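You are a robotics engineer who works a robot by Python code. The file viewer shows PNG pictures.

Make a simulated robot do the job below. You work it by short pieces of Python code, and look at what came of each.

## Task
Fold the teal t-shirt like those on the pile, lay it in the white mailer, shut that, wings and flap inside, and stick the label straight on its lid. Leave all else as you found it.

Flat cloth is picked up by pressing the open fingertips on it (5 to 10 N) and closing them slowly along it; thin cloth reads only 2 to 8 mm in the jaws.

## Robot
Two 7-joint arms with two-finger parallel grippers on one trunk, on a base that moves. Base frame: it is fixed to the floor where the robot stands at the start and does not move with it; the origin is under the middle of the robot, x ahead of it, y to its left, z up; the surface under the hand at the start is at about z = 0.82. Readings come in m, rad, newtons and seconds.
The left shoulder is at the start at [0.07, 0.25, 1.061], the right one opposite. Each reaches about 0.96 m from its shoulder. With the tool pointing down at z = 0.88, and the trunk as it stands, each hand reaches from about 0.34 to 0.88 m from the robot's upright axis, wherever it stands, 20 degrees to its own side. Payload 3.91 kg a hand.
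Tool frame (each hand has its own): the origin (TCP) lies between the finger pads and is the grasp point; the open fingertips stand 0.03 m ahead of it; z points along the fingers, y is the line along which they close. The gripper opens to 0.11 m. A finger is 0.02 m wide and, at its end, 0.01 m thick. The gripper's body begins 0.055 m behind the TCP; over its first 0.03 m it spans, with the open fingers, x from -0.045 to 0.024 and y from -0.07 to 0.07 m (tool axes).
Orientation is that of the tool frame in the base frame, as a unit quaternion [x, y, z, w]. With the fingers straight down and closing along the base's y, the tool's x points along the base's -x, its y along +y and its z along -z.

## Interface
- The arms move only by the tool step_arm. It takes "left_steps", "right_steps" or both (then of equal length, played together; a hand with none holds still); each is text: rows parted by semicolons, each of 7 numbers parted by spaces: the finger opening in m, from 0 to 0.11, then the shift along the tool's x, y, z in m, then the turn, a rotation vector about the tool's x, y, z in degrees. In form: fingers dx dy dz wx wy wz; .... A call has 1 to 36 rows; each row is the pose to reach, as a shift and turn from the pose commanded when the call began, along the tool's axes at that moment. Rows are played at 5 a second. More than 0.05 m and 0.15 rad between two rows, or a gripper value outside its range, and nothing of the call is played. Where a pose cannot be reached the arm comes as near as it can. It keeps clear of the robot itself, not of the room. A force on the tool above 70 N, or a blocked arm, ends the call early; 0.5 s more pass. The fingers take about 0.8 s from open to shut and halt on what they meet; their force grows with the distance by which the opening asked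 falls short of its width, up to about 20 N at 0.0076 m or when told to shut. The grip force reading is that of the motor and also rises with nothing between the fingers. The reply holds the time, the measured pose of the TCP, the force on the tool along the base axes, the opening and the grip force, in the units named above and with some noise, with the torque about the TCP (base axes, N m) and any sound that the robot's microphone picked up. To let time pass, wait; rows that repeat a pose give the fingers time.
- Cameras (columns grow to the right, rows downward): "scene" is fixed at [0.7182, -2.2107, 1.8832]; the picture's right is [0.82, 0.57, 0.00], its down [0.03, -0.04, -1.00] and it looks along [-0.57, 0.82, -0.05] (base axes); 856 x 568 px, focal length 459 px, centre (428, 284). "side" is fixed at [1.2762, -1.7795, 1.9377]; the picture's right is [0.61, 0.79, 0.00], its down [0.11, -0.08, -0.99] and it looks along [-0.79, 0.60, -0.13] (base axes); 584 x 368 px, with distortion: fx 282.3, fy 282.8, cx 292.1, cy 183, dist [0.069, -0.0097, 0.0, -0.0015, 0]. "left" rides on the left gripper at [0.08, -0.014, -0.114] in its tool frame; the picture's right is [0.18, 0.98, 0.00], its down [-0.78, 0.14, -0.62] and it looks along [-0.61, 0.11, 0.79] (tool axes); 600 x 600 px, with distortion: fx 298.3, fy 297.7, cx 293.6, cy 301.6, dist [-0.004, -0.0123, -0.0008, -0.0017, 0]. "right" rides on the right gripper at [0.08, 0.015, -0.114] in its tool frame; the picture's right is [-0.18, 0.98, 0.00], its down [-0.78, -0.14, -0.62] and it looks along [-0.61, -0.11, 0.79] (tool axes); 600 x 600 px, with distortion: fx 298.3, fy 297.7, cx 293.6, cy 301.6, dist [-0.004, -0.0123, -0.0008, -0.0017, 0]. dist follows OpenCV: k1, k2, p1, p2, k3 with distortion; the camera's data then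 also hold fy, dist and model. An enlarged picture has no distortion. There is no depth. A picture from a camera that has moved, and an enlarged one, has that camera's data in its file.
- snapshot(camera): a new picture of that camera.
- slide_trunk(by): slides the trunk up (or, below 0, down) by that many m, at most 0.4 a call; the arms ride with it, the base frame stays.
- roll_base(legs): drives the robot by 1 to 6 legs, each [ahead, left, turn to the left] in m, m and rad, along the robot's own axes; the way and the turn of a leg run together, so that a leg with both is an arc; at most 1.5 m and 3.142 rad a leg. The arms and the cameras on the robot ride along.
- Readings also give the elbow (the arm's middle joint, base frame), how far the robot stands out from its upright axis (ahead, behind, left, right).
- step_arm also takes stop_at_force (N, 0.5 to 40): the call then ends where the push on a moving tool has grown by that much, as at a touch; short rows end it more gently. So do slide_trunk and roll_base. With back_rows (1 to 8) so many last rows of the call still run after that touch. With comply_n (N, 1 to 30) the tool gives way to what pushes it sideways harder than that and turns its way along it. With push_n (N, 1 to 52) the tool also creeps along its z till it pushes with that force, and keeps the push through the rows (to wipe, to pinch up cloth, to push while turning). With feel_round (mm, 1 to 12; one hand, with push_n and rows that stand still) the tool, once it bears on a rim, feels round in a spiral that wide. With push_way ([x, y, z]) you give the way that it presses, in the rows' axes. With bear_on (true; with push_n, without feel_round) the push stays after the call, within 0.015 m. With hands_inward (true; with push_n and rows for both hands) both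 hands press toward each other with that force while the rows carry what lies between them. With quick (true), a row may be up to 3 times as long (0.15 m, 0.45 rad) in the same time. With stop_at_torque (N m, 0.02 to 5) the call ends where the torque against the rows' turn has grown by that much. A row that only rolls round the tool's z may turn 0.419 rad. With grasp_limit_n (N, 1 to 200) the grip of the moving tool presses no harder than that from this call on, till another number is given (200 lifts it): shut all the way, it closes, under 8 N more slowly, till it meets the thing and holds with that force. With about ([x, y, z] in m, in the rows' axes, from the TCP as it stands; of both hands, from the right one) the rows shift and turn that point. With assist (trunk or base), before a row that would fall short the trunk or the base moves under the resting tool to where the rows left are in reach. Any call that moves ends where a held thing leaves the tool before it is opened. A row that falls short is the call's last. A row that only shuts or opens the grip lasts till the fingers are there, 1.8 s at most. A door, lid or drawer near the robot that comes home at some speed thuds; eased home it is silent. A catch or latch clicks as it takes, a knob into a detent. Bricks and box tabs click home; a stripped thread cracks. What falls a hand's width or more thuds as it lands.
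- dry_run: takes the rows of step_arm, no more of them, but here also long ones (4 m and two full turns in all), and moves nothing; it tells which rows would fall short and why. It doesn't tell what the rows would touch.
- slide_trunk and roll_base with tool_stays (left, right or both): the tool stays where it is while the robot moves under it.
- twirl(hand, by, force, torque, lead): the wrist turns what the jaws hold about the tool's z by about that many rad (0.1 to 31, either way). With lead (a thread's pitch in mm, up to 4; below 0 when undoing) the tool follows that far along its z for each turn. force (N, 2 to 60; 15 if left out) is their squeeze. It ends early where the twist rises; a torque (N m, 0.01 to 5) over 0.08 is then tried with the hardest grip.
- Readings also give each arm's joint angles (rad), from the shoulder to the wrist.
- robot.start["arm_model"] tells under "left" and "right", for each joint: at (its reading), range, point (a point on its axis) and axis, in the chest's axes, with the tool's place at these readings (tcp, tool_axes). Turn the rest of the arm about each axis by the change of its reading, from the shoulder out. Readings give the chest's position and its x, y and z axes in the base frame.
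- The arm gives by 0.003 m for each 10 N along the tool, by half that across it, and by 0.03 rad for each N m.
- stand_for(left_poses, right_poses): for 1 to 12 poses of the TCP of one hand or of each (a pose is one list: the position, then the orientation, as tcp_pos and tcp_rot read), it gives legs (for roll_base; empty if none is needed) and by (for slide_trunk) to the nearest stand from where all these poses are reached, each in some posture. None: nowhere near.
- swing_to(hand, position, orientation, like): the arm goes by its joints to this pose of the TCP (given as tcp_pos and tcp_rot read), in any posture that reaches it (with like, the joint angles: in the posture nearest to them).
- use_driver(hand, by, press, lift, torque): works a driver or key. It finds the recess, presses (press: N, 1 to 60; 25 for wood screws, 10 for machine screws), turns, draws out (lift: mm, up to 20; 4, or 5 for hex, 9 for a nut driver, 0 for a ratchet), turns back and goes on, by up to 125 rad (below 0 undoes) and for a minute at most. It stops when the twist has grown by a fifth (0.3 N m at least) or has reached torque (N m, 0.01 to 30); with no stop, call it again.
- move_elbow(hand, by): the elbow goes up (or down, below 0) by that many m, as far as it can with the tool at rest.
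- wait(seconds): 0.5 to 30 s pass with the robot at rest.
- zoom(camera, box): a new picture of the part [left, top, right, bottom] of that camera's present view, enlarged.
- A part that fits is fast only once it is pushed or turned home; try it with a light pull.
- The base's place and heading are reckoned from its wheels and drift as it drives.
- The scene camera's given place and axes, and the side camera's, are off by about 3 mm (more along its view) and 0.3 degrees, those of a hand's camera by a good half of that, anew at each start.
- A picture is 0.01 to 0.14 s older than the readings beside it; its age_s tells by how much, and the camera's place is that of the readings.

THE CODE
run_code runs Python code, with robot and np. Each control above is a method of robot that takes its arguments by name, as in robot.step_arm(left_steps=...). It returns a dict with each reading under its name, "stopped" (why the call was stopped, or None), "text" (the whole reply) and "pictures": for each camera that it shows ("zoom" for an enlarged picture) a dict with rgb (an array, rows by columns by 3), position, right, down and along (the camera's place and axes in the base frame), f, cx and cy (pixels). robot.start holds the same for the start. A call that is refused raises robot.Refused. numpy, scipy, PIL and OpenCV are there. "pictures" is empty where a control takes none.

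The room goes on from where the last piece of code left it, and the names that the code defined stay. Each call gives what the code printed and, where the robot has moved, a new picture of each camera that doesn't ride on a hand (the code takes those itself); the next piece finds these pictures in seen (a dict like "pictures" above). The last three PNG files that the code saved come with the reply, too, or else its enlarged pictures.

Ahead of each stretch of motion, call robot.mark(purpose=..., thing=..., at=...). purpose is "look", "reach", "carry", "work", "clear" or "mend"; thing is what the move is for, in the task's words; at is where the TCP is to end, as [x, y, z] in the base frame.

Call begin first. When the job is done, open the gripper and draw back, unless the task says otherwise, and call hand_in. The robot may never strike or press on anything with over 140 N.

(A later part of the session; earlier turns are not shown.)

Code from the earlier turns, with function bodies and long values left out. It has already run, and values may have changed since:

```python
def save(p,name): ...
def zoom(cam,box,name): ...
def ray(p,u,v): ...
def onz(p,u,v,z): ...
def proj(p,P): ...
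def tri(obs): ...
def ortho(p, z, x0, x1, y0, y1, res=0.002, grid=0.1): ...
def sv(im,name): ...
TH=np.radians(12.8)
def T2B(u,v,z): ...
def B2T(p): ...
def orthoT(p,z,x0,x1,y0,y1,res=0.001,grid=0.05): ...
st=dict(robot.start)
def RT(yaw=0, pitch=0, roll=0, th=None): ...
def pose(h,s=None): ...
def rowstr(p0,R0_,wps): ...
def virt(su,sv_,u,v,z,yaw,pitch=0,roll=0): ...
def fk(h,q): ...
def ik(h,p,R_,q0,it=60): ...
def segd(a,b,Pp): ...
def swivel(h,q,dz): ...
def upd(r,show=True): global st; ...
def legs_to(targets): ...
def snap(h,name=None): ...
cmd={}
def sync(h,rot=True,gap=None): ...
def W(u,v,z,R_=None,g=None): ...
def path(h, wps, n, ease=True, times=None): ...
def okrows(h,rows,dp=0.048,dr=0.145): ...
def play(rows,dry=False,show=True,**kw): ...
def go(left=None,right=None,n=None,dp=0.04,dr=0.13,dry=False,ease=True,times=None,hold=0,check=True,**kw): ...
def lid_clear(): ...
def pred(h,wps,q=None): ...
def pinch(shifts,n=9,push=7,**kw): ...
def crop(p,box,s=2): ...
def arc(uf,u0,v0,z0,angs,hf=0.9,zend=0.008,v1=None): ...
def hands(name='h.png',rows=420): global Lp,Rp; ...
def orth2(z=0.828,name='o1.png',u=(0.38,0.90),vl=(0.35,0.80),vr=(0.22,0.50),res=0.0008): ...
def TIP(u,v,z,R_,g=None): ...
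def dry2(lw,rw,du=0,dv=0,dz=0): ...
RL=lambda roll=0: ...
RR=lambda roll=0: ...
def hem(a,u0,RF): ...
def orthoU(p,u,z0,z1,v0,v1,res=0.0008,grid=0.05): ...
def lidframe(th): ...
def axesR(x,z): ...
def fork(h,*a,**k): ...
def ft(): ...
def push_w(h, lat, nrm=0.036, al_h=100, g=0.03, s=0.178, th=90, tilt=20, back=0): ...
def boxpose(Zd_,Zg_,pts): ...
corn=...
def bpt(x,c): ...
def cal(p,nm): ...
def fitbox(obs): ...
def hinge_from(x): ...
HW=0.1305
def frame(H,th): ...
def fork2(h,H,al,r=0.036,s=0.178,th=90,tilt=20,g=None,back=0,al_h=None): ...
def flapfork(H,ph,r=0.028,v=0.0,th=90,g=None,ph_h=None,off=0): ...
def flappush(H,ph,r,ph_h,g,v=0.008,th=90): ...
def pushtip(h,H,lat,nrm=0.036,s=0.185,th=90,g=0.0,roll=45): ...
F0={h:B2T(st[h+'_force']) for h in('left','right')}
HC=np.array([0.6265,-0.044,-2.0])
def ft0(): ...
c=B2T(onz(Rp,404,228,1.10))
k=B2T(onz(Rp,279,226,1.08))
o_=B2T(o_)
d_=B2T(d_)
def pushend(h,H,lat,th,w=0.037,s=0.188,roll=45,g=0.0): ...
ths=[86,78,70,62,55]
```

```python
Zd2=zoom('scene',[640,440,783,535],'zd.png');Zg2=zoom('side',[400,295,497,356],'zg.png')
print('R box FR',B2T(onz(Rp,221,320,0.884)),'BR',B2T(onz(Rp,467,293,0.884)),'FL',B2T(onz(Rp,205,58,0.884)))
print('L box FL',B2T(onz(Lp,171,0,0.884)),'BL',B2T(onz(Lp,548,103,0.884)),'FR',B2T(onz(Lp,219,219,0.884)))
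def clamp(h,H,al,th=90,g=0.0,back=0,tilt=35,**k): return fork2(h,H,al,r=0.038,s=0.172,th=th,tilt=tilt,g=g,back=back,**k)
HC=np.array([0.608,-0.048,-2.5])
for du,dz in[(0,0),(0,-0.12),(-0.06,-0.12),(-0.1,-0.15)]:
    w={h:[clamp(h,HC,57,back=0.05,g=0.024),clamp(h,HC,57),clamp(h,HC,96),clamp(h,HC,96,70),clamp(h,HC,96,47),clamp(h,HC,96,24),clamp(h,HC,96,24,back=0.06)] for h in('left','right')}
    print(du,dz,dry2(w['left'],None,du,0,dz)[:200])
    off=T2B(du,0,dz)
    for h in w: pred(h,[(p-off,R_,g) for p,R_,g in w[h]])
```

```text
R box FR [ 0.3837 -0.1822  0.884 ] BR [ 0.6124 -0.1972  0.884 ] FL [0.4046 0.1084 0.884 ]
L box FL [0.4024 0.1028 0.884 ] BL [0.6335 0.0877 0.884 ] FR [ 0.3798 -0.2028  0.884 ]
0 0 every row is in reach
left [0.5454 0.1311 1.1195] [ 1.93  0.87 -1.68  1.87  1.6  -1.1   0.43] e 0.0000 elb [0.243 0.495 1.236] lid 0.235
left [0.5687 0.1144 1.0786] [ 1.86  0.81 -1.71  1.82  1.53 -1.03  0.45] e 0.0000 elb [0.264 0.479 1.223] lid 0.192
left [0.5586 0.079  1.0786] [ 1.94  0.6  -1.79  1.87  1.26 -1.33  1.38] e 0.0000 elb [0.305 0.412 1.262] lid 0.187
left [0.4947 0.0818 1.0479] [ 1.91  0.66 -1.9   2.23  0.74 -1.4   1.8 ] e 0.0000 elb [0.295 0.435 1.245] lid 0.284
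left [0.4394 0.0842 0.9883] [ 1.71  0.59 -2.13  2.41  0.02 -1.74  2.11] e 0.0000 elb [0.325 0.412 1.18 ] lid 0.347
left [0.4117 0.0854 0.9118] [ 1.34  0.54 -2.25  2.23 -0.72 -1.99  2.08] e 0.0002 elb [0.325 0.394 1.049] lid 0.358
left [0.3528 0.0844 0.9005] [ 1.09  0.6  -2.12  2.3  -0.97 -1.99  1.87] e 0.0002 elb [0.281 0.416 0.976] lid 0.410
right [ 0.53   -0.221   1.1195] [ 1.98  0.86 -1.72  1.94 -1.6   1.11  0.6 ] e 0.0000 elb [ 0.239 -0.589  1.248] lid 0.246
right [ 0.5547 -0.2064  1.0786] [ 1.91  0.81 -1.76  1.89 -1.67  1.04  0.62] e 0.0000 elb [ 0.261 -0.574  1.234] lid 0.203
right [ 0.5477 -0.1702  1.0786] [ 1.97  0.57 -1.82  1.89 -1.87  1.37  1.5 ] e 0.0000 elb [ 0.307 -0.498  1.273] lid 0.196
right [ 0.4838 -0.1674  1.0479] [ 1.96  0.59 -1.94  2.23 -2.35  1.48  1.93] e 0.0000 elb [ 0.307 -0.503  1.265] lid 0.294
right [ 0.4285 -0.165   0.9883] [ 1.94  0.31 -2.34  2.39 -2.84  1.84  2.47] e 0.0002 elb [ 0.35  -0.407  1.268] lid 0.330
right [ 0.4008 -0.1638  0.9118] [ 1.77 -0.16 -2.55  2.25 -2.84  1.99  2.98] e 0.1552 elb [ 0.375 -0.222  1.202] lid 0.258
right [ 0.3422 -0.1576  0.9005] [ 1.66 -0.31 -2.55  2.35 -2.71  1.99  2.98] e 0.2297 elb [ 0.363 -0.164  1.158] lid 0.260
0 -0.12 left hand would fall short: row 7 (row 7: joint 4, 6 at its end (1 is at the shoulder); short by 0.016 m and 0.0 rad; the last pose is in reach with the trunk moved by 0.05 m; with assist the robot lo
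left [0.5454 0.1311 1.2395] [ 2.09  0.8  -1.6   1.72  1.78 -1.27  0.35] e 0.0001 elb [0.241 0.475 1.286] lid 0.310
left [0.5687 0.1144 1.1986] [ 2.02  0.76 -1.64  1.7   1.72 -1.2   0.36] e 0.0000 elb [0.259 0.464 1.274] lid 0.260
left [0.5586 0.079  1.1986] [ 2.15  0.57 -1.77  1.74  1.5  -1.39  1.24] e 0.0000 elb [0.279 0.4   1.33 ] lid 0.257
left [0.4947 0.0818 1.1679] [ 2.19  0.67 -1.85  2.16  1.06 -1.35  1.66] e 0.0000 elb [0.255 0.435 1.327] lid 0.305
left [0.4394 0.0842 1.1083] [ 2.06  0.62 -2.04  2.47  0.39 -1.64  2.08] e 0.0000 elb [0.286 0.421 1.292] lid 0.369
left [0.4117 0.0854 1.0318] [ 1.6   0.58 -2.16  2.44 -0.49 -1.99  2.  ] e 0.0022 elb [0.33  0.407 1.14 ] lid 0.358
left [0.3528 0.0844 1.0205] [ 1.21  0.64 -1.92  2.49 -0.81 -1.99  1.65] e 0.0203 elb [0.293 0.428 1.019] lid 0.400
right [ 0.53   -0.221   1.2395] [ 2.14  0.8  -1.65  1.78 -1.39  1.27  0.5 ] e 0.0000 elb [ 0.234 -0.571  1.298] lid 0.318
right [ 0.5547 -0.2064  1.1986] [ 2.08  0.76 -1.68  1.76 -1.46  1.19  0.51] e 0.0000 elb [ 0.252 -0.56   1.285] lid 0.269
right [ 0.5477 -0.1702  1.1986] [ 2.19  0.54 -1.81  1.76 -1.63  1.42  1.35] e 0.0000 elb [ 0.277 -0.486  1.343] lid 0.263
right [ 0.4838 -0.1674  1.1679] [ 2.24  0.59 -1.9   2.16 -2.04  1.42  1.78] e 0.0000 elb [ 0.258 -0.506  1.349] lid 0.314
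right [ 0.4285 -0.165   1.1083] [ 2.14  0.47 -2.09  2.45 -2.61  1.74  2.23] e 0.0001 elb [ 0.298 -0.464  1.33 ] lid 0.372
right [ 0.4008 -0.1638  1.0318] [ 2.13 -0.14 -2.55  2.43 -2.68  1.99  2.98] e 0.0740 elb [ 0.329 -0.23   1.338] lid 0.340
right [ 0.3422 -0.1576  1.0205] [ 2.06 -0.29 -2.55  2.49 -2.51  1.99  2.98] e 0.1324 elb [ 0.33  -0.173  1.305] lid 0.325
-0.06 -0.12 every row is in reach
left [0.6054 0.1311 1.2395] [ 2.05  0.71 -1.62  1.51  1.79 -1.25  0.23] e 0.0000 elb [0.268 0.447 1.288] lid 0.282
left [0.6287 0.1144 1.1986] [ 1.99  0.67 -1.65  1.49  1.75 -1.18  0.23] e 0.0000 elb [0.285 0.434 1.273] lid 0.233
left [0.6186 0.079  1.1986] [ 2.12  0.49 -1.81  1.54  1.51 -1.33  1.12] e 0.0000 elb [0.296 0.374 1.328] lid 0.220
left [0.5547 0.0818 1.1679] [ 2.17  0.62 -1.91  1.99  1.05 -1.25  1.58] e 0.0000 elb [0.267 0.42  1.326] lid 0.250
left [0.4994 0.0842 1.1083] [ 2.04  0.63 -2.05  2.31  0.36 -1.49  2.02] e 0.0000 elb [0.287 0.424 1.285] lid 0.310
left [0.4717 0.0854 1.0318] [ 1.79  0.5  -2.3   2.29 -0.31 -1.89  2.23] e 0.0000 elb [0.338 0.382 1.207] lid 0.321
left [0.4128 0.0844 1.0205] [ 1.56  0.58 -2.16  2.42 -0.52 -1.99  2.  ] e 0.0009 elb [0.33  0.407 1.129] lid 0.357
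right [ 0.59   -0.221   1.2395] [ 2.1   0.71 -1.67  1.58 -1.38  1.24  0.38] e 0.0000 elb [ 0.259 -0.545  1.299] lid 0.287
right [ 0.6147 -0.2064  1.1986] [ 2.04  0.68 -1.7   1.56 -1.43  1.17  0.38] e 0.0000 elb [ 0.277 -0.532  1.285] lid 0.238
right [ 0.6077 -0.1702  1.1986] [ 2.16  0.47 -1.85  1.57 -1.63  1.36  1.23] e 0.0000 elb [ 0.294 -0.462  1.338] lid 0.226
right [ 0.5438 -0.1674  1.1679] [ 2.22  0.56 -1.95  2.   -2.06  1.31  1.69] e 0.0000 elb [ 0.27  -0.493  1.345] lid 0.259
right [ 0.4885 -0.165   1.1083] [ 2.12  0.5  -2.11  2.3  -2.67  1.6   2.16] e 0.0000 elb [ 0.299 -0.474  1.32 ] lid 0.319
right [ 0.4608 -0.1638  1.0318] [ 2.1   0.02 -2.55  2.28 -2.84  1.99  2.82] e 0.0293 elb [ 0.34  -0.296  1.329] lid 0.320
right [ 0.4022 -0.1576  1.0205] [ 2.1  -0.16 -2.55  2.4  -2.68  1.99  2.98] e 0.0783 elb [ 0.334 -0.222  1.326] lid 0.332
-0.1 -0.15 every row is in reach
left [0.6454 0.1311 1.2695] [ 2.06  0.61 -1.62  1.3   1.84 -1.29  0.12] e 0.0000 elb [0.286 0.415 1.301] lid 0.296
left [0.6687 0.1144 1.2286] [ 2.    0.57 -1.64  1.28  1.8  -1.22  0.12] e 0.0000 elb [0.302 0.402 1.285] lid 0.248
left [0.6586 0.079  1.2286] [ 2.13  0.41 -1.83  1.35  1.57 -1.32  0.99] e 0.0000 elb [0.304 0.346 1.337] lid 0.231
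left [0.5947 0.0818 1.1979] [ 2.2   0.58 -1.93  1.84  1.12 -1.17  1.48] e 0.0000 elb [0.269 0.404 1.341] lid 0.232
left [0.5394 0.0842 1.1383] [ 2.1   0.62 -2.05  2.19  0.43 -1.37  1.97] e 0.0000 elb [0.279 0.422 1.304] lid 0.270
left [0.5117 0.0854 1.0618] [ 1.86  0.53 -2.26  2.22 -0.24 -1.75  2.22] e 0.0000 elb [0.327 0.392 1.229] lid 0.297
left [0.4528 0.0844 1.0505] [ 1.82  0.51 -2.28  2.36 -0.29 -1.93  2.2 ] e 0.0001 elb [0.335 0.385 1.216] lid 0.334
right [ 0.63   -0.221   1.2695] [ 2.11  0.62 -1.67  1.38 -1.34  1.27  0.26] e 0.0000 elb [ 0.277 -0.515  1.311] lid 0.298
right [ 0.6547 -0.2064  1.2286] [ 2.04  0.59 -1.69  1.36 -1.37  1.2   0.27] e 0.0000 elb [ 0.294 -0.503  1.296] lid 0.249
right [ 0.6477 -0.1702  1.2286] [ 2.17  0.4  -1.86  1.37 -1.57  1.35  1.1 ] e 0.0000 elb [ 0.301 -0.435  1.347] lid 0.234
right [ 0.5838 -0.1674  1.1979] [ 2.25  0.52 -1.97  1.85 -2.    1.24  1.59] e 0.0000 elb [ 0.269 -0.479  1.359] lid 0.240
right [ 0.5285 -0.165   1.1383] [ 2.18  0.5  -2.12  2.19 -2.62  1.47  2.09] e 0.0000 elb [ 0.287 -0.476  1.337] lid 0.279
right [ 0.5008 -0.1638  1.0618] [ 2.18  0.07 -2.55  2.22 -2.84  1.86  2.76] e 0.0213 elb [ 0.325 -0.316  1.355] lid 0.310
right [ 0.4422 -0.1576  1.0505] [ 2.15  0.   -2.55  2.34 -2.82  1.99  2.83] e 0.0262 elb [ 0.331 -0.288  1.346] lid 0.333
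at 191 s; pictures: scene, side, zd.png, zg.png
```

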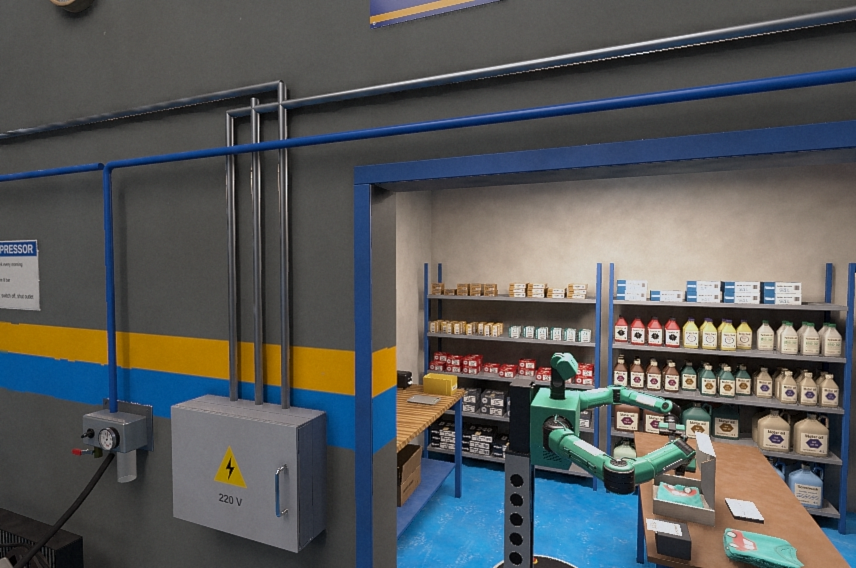

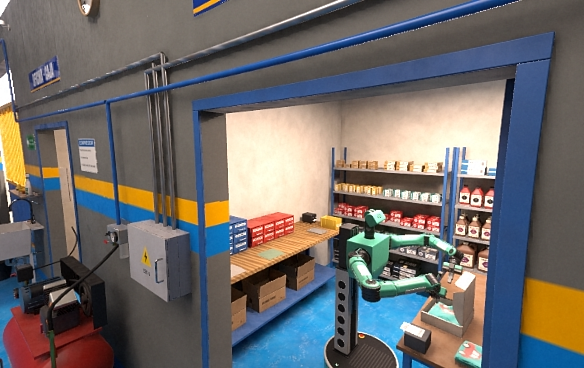

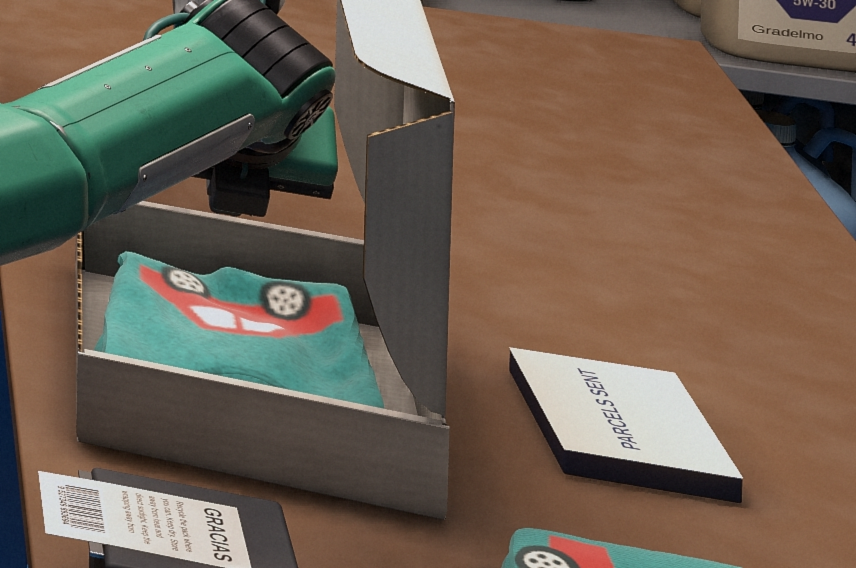

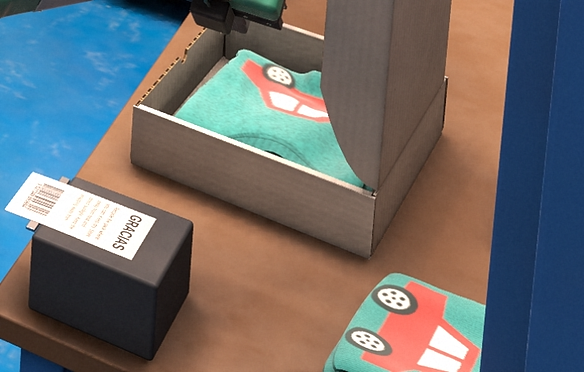

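```python
robot.mark(purpose='mend',thing='wings of the white mailer (take hold again)',at=T2B(0.585,0.105,1.079).tolist())
upd(robot.roll_base(legs=legs_to([(-0.15,-0.045,TH)])),False); upd(robot.wait(seconds=0.5))
sync('left');sync('right')
HC=np.array([0.618,-0.0525,-3.8])
go(left=[TIP(0.49,0.125,1.07,RT(-65,pitch=12,roll=-33),0.016),clamp('left',HC,56,back=0.055,g=0.028)],
   right=[pushtip('right',HC,0.055,0.11,0.165),pushtip('right',HC,0.045,0.032,0.18)],times=[1,2])
F0={h:B2T(st[h+'_force']) for h in('left','right')}
hands(rows=600)
```

```text
t 193.3 stopped: None | sound: None
  left T [0.4175 0.1109 1.0283] F [-0.9  0.  -1.1] gap 0.0 gf 14.2 elb [0.168 0.519 1.139] q [ 1.55  0.94 -1.48  1.83  2.13 -1.07 -0.85]
  right T [ 0.4077 -0.1847  1.0286] F [-0.2 -0.2  0.1] gap 0.0 gf 15.8 elb [ 0.168 -0.608  1.149] q [ 1.6   0.96 -1.54  1.91 -1.05  0.98 -0.73]
t 196.0 stopped: None | sound: None
  left T [0.5585 0.1301 1.1239] F [-0.8 -0.3 -1.8] gap 0.0288 gf 0.1 elb [0.211 0.46  1.237] q [ 1.89  0.73 -1.67  1.6   1.68 -1.08  0.22]
  right T [ 0.572  -0.2539  1.0758] F [-0.1 -0.2  0. ] gap 0.0 gf 15.8 elb [ 0.229 -0.549  1.16 ] q [ 1.62  0.74 -1.47  1.25 -0.91  1.29 -1.04]
  > left joints allow a turn about the tool's z of: [3.142, -2.793]
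  > right joints allow a turn about the tool's z of: [4.538, -1.92]
at 196 s; pictures: scene, side, h.png
```

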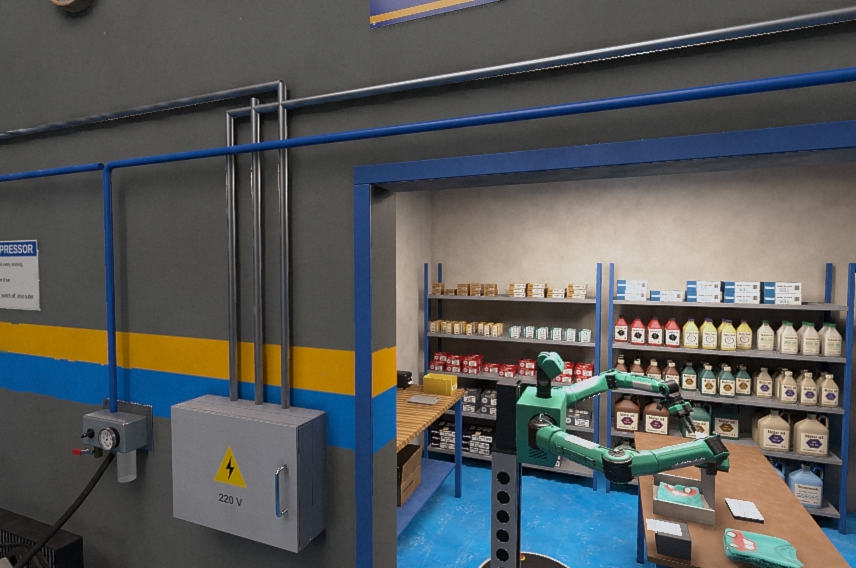

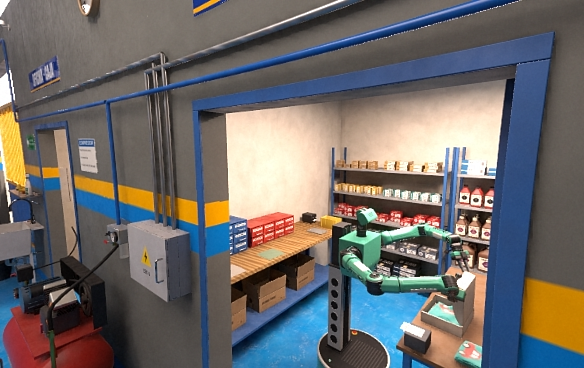

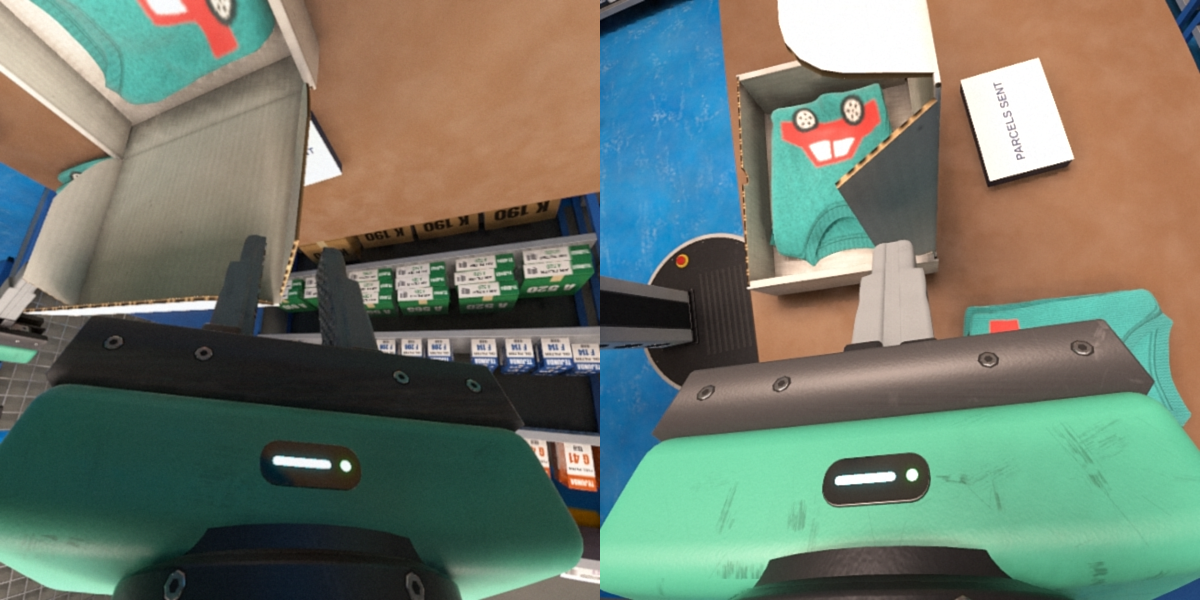

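```python
c=B2T(onz(Rp,335,101,1.10));k=B2T(onz(Rp,237,185,1.08)); print('R',c,k,np.linalg.norm((k-c)[:2]),np.degrees(np.arctan2(-(k-c)[0],-(k-c)[1])))
print('R box',B2T(onz(Rp,149,291,0.884)),B2T(onz(Rp,339,260,0.884)),B2T(onz(Rp,137,76,0.884)))
print('L BL',B2T(onz(Lp,315,88,0.884)),'BR',B2T(onz(Lp,118,157,0.884)))
o,es,en,l,f=frame(HC,90)
for al in(50,55,60):
    er=l*np.cos(np.radians(al))+en*np.sin(np.radians(al))
    print(al,proj(Lp,[T2B(*(o+HW*l+0.198*es+0.055*er)),T2B(*(o+HW*l+0.22*es)),T2B(*(o+HW*l+0.10*es+0.055*er))]).round(1).tolist())
print(B2T(bpt((0.508,-0.045,-3.8),corn['BLt'])),B2T(bpt((0.508,-0.045,-3.8),corn['BRt'])),B2T(bpt((0.508,-0.045,-3.8),corn['FRt'])))
Za1=zoom('left',[220,180,370,330],'za.png')
print(proj(Za1,[T2B(*(o+HW*l+0.198*es+0.055*(l*np.cos(np.radians(55))+en*np.sin(np.radians(55))))),T2B(*(o+HW*l+0.22*es))]))
```

```text
R [ 0.6056 -0.1864  1.1   ] [ 0.5551 -0.1995  1.08  ] 0.05215144651788041 75.4603613149497
R box [ 0.3823 -0.1856  0.884 ] [ 0.6091 -0.1983  0.884 ] [0.4021 0.1073 0.884 ]
L BL [0.6298 0.0868 0.884 ] BR [ 0.602  -0.1997  0.884 ]
50 [[303.5, 238.9], [280.7, 297.9], [315.5, 117.3]]
55 [[295.9, 237.3], [280.7, 297.9], [309.0, 115.5]]
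60 [[288.1, 236.2], [280.7, 297.9], [302.4, 114.3]]
[0.6308 0.0907 0.884 ] [ 0.6117 -0.1957  0.884 ] [ 0.3852 -0.1807  0.884 ]
[[302.9415 229.8369]
 [242.2148 471.8195]]
at 196 s; pictures: za.png
```

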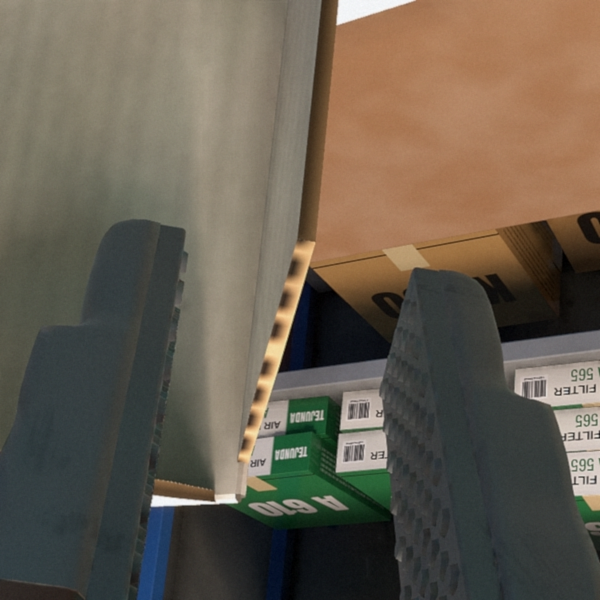

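```python
HC=np.array([0.617,-0.054,-3.8])
go(left=[clamp('left',HC,55,back=0.02,g=0.02),clamp('left',HC,55,g=0.01),clamp('left',HC,55,g=0.0)],
   right=[pushend('right',HC,0.03,90,0.028,0.18),pushend('right',HC,0.02,90,0.028,0.18),pushend('right',HC,0.016,90,0.028,0.18)],times=[3,5,7],n=7,hold=1,ease=False); ft0()
robot.mark(purpose='work',thing='wings and lid of the white mailer (wings in, lid down)',at=T2B(0.42,0.085,0.912).tolist())
als=[65,76,87,98]
go(left=[clamp('left',HC,a) for a in als],right=[pushend('right',HC,x,90,0.028,0.18) for x in(0.010,0.004,-0.001,-0.005)],times=[1,2,3,4],n=8); ft0()
hands('h0.png',rows=600)
ths=[82,74,66,58]
go(left=[clamp('left',HC,98,t) for t in ths],right=[pushend('right',HC,-0.005,t,0.028,0.18) for t in ths],times=[1,2,3,4],n=9); ft0(); ft()
hands(rows=600)
Zs=zoom('scene',[640,420,783,535],'zs.png')
```

```text
t 197.7 stopped: None | sound: None
  left T [0.5827 0.11   1.0778] F [-0.7 -0.5 -1.6] gap 0.0026 gf 19.9 elb [0.232 0.442 1.22 ] q [ 1.82  0.67 -1.7   1.53  1.65 -1.    0.19]
  right T [ 0.5673 -0.2264  1.0759] F [-0.1 -0.8  0.3] gap 0.0 gf 16.0 elb [ 0.235 -0.542  1.161] q [ 1.63  0.72 -1.47  1.29 -0.93  1.25 -1.  ]
  > left joints allow a turn about the tool's z of: [3.142, -2.793]
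  > right joints allow a turn about the tool's z of: [4.538, -2.094]
  left dF [ 0.08 -0.12  0.2 ]
  right dF [ 0.06 -0.63  0.3 ]
t 199.7 stopped: None | sound: None
  left T [0.5707 0.0718 1.0779] F [ 0.3  1.6 -1.7] gap 0.0026 gf 19.8 elb [0.258 0.376 1.266] q [ 1.93  0.48 -1.83  1.6   1.3  -1.24  1.26]
  right T [ 0.5693 -0.2059  1.076 ] F [-0.4 -2.7 -0.2] gap 0.0 gf 15.8 elb [ 0.243 -0.531  1.162] q [ 1.63  0.69 -1.47  1.29 -0.94  1.23 -0.97]
  > left joints allow a turn about the tool's z of: [4.189, -1.745]
  > right joints allow a turn about the tool's z of: [4.538, -2.094]
  left dF [1.05 1.91 0.1 ]
  right dF [-0.26 -2.5  -0.2 ]
t 202.0 stopped: None | sound: None
  left T [0.4749 0.0784 1.0212] F [ 0.7 -0.2  0.7] gap 0.0026 gf 19.6 elb [0.246 0.421 1.221] q [ 1.83  0.61 -2.    2.15  0.39 -1.38  1.95]
  right T [ 0.4779 -0.1996  1.0339] F [ 0.2 -1.9 -0.6] gap 0.0 gf 15.7 elb [ 0.195 -0.586  1.147] q [ 1.59  0.87 -1.52  1.67 -1.    1.05 -0.83]
  > left joints allow a turn about the tool's z of: [5.411, -2.618]
  > right joints allow a turn about the tool's z of: [4.538, -2.269]
  left dF [1.48 0.18 2.5 ]
  right dF [ 0.33 -1.72 -0.6 ]
  left F [ 0.68 -0.16  0.7 ] T [ 0.16  -0.467  0.28 ]
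  right F [ 0.19 -1.89 -0.6 ] T [-0.094 -0.009 -0.07 ]
at 202 s; pictures: scene, side, h0.png, h.png, zs.png
```

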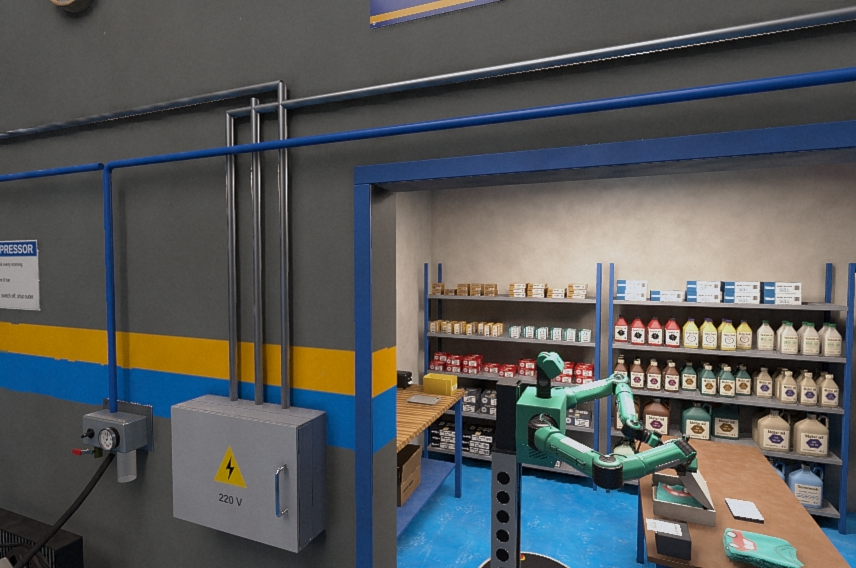

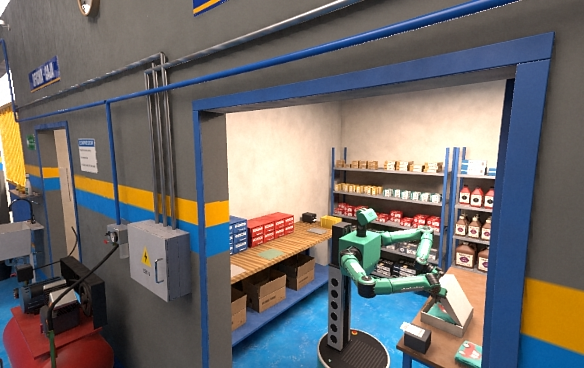

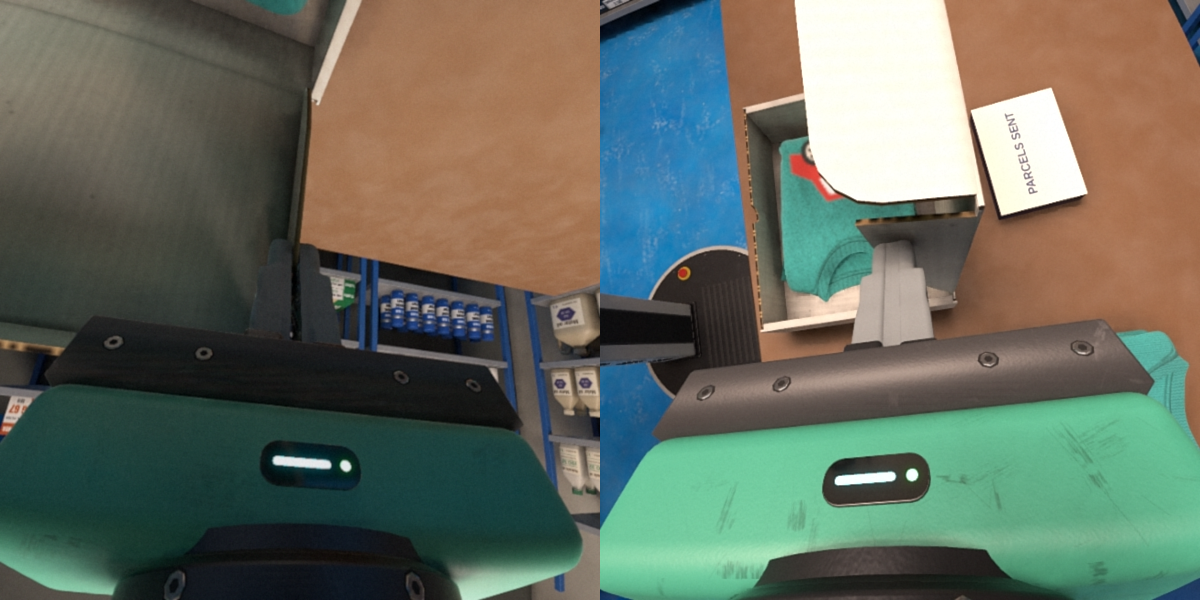

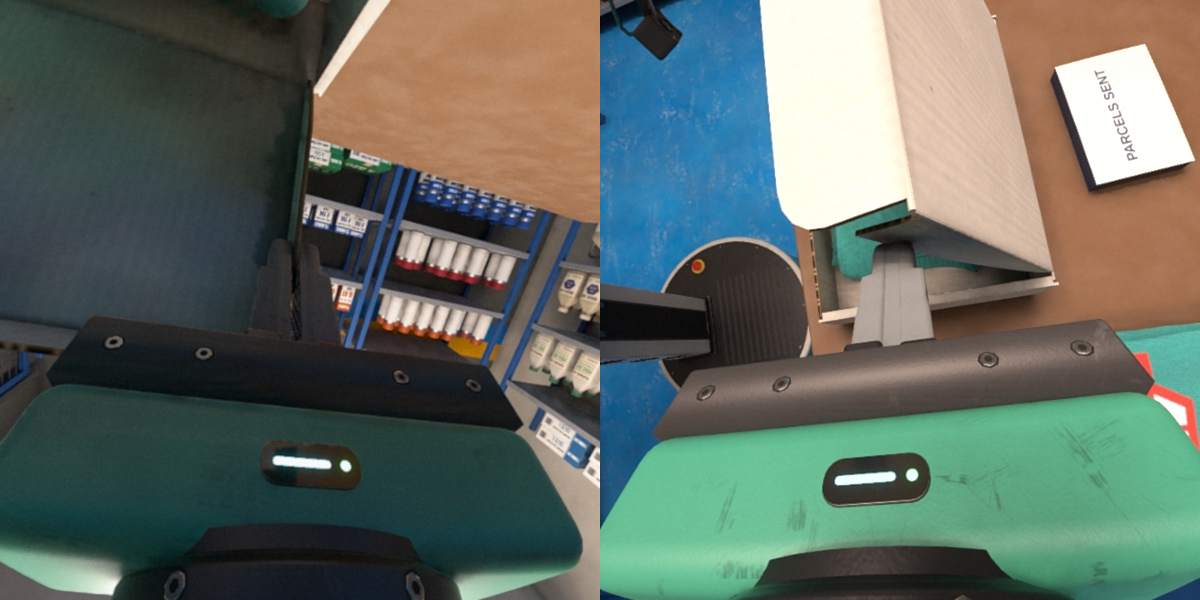

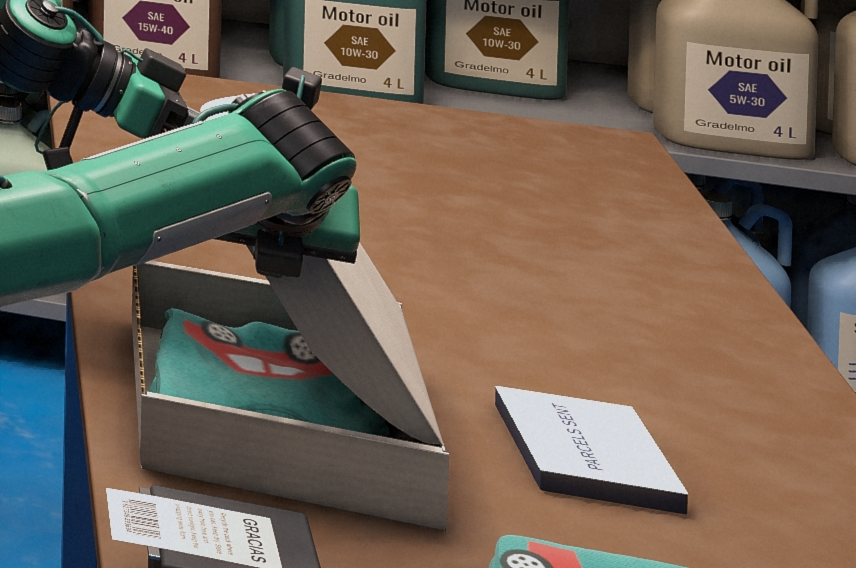

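```python
a_,b_,c_=B2T(onz(Rp,220,323,0.884)),B2T(onz(Rp,459,286,0.884)),B2T(onz(Rp,396,15,0.884)); print(a_,b_,c_,np.degrees(np.arctan2(b_[1]-a_[1],b_[0]-a_[0])))
a_,b_=B2T(onz(Lp,320,97,0.884)),B2T(onz(Lp,391,0,0.884)); print('L',a_,b_,np.degrees(np.arctan2(a_[1]-b_[1],a_[0]-b_[0])))
o,es,en,l,f=frame(HC,58)
print('pred crease tops',proj(Rp,[T2B(*(o-HW*l+0.222*es))]),'obs (314,213)')
Za1=zoom('left',[240,20,400,180],'za.png')
Zb1=zoom('right',[230,170,470,340],'zb.png')
```

```text
[ 0.3844 -0.1913  0.884 ] [ 0.6129 -0.2026  0.884 ] [0.6264 0.0915 0.884 ] -2.8433717124525435
L [0.6295 0.0871 0.884 ] [0.5021 0.0945 0.884 ] -3.3424550250762195
pred crease tops [[304.7034 200.6892]] obs (314,213)
at 202 s; pictures: za.png, zb.png
```

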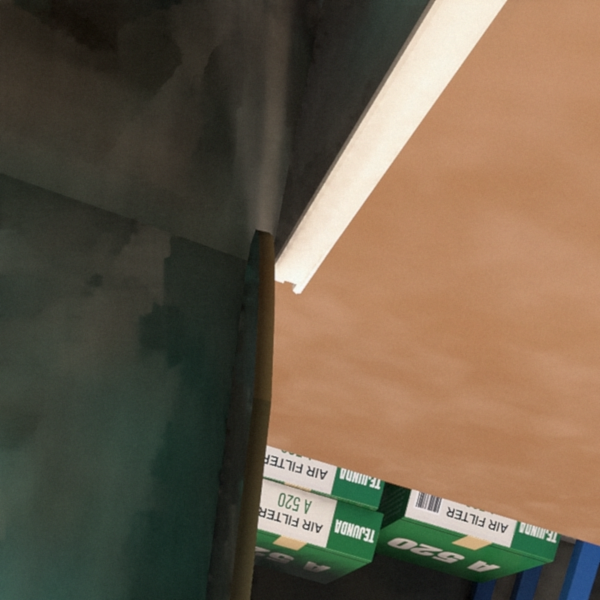

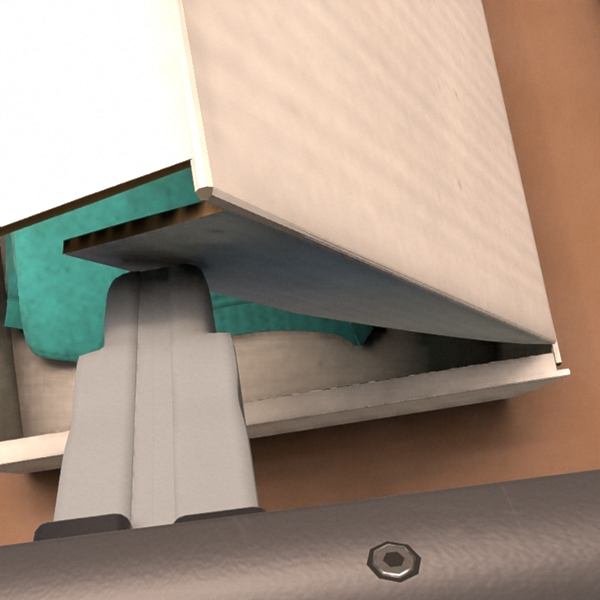

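```python
ths=[50,42,34,28,24]
go(left=[clamp('left',HC,98,t) for t in ths],right=[pushend('right',HC,-0.003,t,0.028,0.18) for t in ths],times=[58-t for t in ths],n=11); ft0(); ft()
hands(rows=600)
Zs=zoom('scene',[630,450,750,530],'zs.png')
Zg2=zoom('side',[400,285,497,346],'zg.png')
```

```text
t 204.6 stopped: None | sound: None
  left T [0.4238 0.0815 0.9131] F [ 2.4 -2.  -1. ] gap 0.0026 gf 20.3 elb [0.255 0.405 1.056] q [ 1.35  0.55 -2.13  2.06 -0.65 -1.78  2.15]
  right T [ 0.4208 -0.1978  0.9432] F [-0.4 -1.4 -0.3] gap 0.0 gf 15.3 elb [ 0.166 -0.609  1.114] q [ 1.46  0.96 -1.59  1.86 -1.12  0.87 -0.82]
  > left joints allow a turn about the tool's z of: [5.585, -2.269]
  > right joints allow a turn about the tool's z of: [4.538, -2.269]
  left dF [ 3.21 -1.65  0.8 ]
  right dF [-0.29 -1.27 -0.3 ]
  left F [ 2.42 -1.99 -1.  ] T [ 0.028 -0.642  0.46 ]
  right F [-0.43 -1.44 -0.3 ] T [-0.053 -0.008 -0.03 ]
at 205 s; pictures: scene, side, h.png, zs.png, zg.png
```

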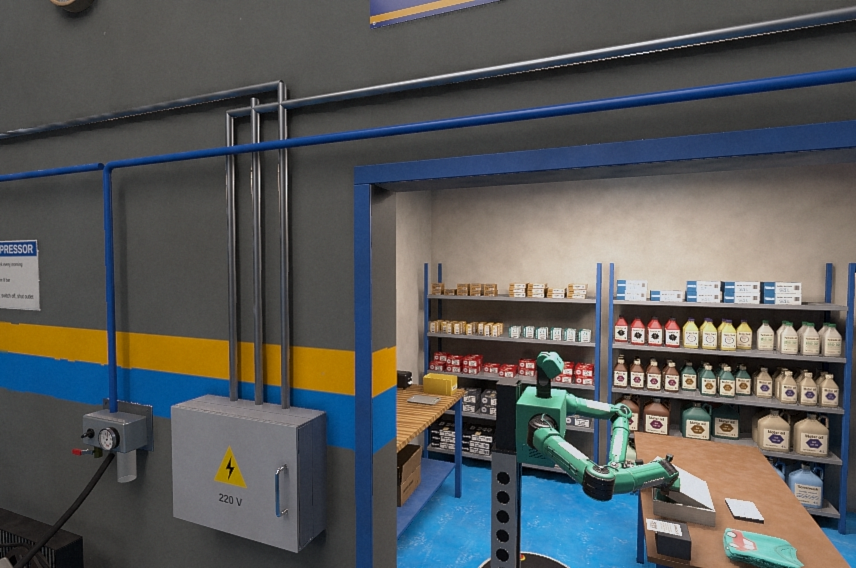

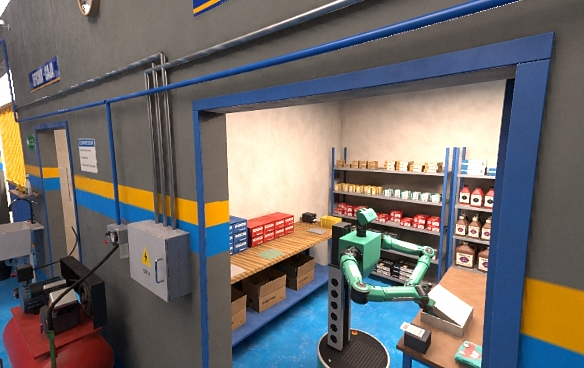

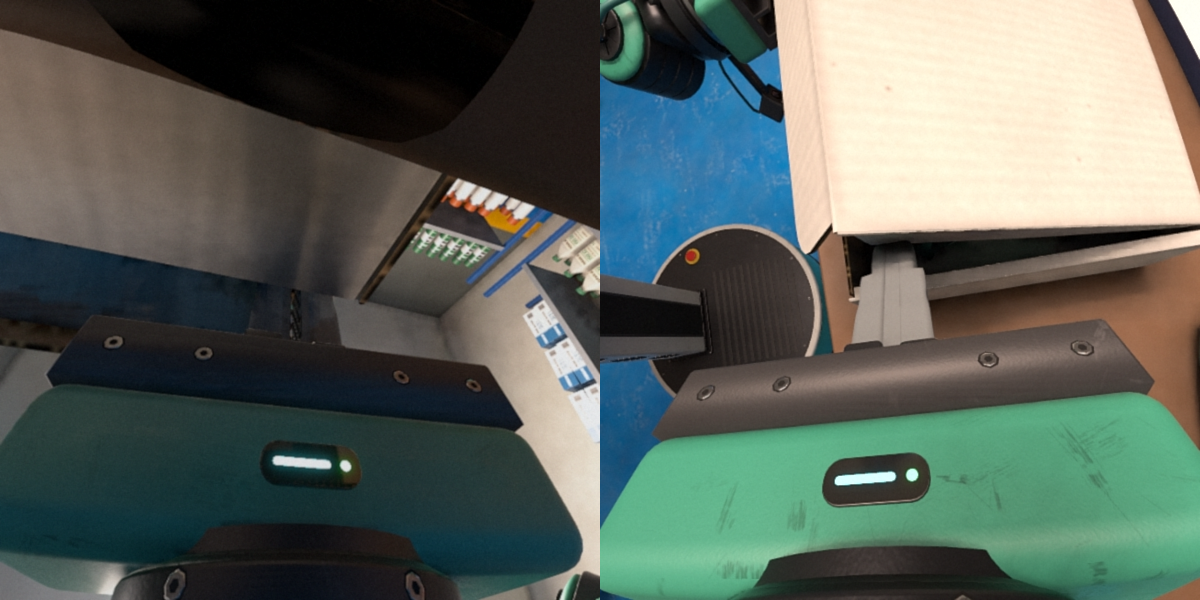

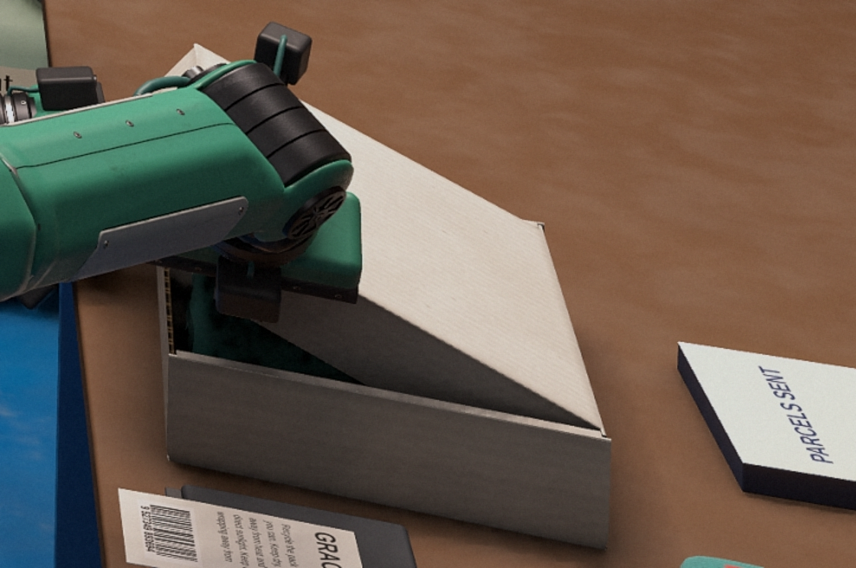

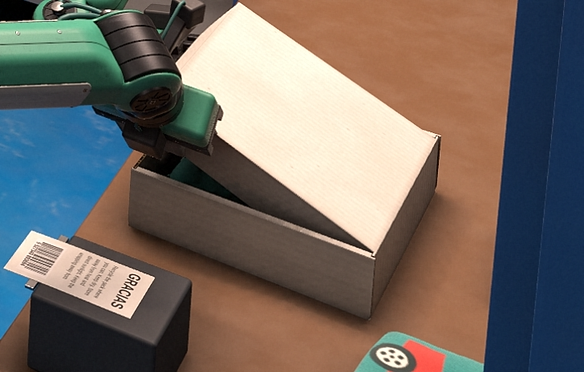

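```python
Zd2=zoom('scene',[640,440,783,535],'zd.png')
Zg2=zoom('side',[400,295,497,356],'zg.png')
hands('h.png',rows=600)
print({k:v for k,v in st.items() if k not in ('pictures','text')})
```

```text
{'stopped': None, 't': 204.6, 'left_tcp_pos': [0.3952, 0.1734, 0.9131], 'left_tcp_rot': [-0.114, 0.625, 0.043, 0.771], 'left_force': [2.8, -1.4, -1.0], 'left_ft_torque': [0.17, -0.62, 0.46], 'left_finger_gap': 0.0026, 'left_finger_force': 20.3, 'left_joint angles': [1.353, 0.553, -2.133, 2.061, -0.653, -1.775, 2.147], 'left_elbow': [0.1588, 0.451, 1.056], 'right_tcp_pos': [0.4542, -0.0996, 0.9432], 'right_tcp_rot': [0.6, 0.703, 0.247, -0.292], 'right_force': [-0.1, -1.5, -0.3], 'right_ft_torque': [-0.05, -0.02, -0.03], 'right_finger_gap': 0.0, 'right_finger_force': 15.3, 'right_joint angles': [1.459, 0.963, -1.587, 1.861, -1.121, 0.873, -0.82], 'right_elbow': [0.2969, -0.557, 1.1139], 'trunk travel left (down, up)': [-0.577, 0.363], 'robot x, y, heading': [-0.138, -0.076, 0.233], 'stands out': [0.62, 0.29, 0.53, 0.64], 'chest position': [-0.1327, -0.0764, 1.1412], 'chest axes': [[0.9737, 0.2276, -0.0037], [-0.2276, 0.9737, 0.0007], [0.0038, 0.0002, 1.0]], 'arm_model': {'left': {'at': [2.11359, 1.12574, -1.8202, 1.9333, 1.86995, -1.70938, 0.80041], 'range': [[-1.15192, 2.96706], [-0.40143, 2.56563], [-2.56563, 2.56563], [0.03491, 2.51327], [-2.86234, 2.86234], [-2.00713, 2.00713], [-3.00197, 3.00197]], 'point': [[0.0662, 0.1735, 0.0007], [0.0662, 0.2491, 0.0008], [0.1104, 0.3574, 0.0277], [0.2308, 0.6017, 0.0954], [0.3254, 0.5315, 0.1189], [0.4986, 0.3528, 0.1561], [0.4992, 0.3526, 0.1011]], 'axis': [[0.0, -1.0, -0.0009], [-0.5196, -0.0007, 0.8544], [-0.3678, -0.9024, -0.2244], [0.3132, 0.107, -0.9436], [-0.6882, 0.7103, -0.1479], [-0.7176, -0.6964, -0.0049], [-0.0104, 0.0037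, 0.9999]], 'slides': [False, False, False, False, False, False, False], 'tcp': [0.5006, 0.3521, -0.0339], 'tool_axes': [[-0.9999, 0.0001, -0.0104], [0.0001, 1.0, -0.0037], [0.0104, -0.0037, -0.9999]]}, 'right': {'at': [1.87571, 0.60563, -1.52001, 1.94849, -1.26013, 1.68686, -1.77081], 'range': [[-1.15192, 2.96706], [-0.40143, 2.56563], [-2.56563, 2.56563], [0.03491, 2.51327], [-2.86234, 2.86234], [-2.00713, 2.00713], [-3.00197, 3.00197]], 'point': [[0.0662, -0.1753, 0.0004], [0.0662, -0.2509, 0.0004], [0.1602, -0.3192, 0.0302], [0.3901, -0.4623, 0.1044], [0.4322, -0.3516, 0.1242], [0.4826, -0.1068, 0.1529], [0.4832, -0.107, 0.0979]], 'axis': [[0.0, -1.0, -0.0009], [0.3036, 0.0008, -0.9528], [0.7833, -0.5695, 0.2491], [-0.3307, -0.0426, 0.9428], [0.2003, 0.9731, 0.1142], [-0.9792, 0.2027, -0.0102], [0.0096, -0.0035, -0.9999]], 'slides': [False, False, False, False, False, False, False], 'tcp': [0.4845, -0.1075, -0.037], 'tool_axes': [[-0.9999, 0.0042, -0.0097], [0.0042, 1.0, -0.0035], [0.0096, -0.0035, -0.9999]]}}, "left joints allow a turn about the tool's z of": [5.585, -2.269], "right joints allow a turn about the tool's z of": [4.538, -2.269], 'left_mean force': [-1.18, -0.24, -1.02], 'right_mean force': [0.01, -0.23, 0.06], 'stopped in row 4 (left hand)': "the force on the tool changed by as much as was asked; the commanded pose now lies on the row's line, as far along as the tool got"}
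at 205 s; pictures: zd.png, zg.png, h.png
```

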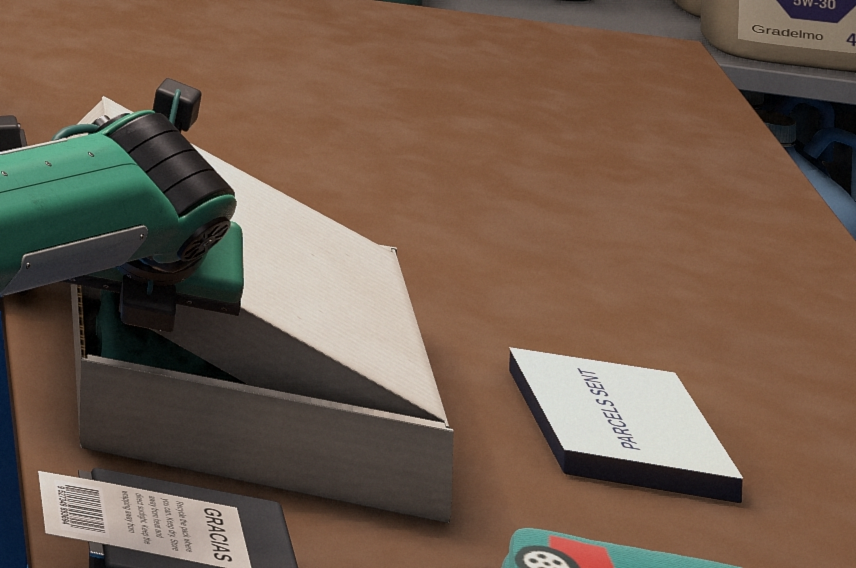

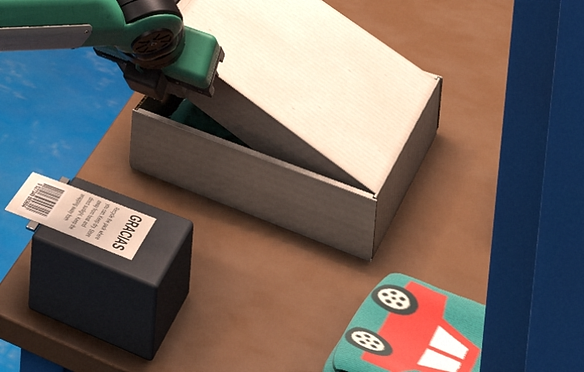

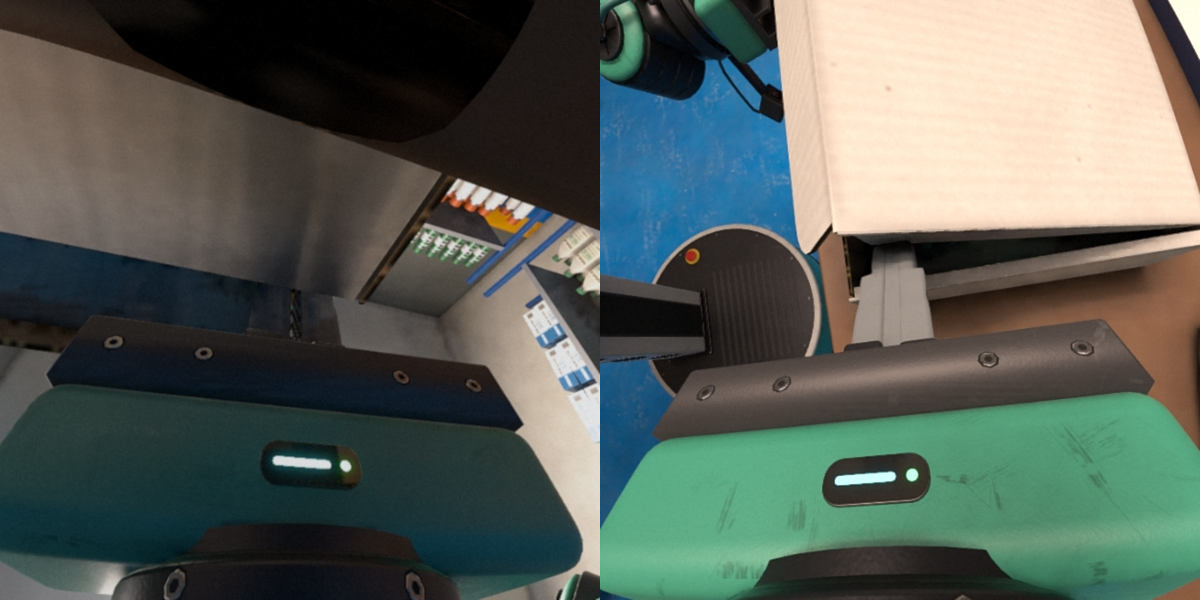

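```python
print(corn)
x=fitbox([(cal(Zd2,'scene'),dict(FRt=(80,358),BRt=(453,430),BLt=(397,247),FRb=(80,446),BRb=(450,521))),(cal(Zg2,'side'),dict(FRt=(132,110),BRt=(376,199),BLt=(442,77),FRb=(131,168),BRb=(372,259)))])
print(hinge_from(x))
```

```text
{'FRt': (-0.1135, -0.1435, 0.884), 'FLt': (-0.1135, 0.1435, 0.884), 'BRt': (0.1135, -0.1435, 0.884), 'BLt': (0.1135, 0.1435, 0.884), 'FRb': (-0.1135, -0.1435, 0.821), 'BRb': (0.1135, -0.1435, 0.821), 'FLb': (-0.1135, 0.1435, 0.821)}
box [ 0.5038 -0.0515 -2.4835] res 3.0
[ 0.6142 -0.0563 -2.4835]
at 205 s; pictures: none, as the robot has not moved
```

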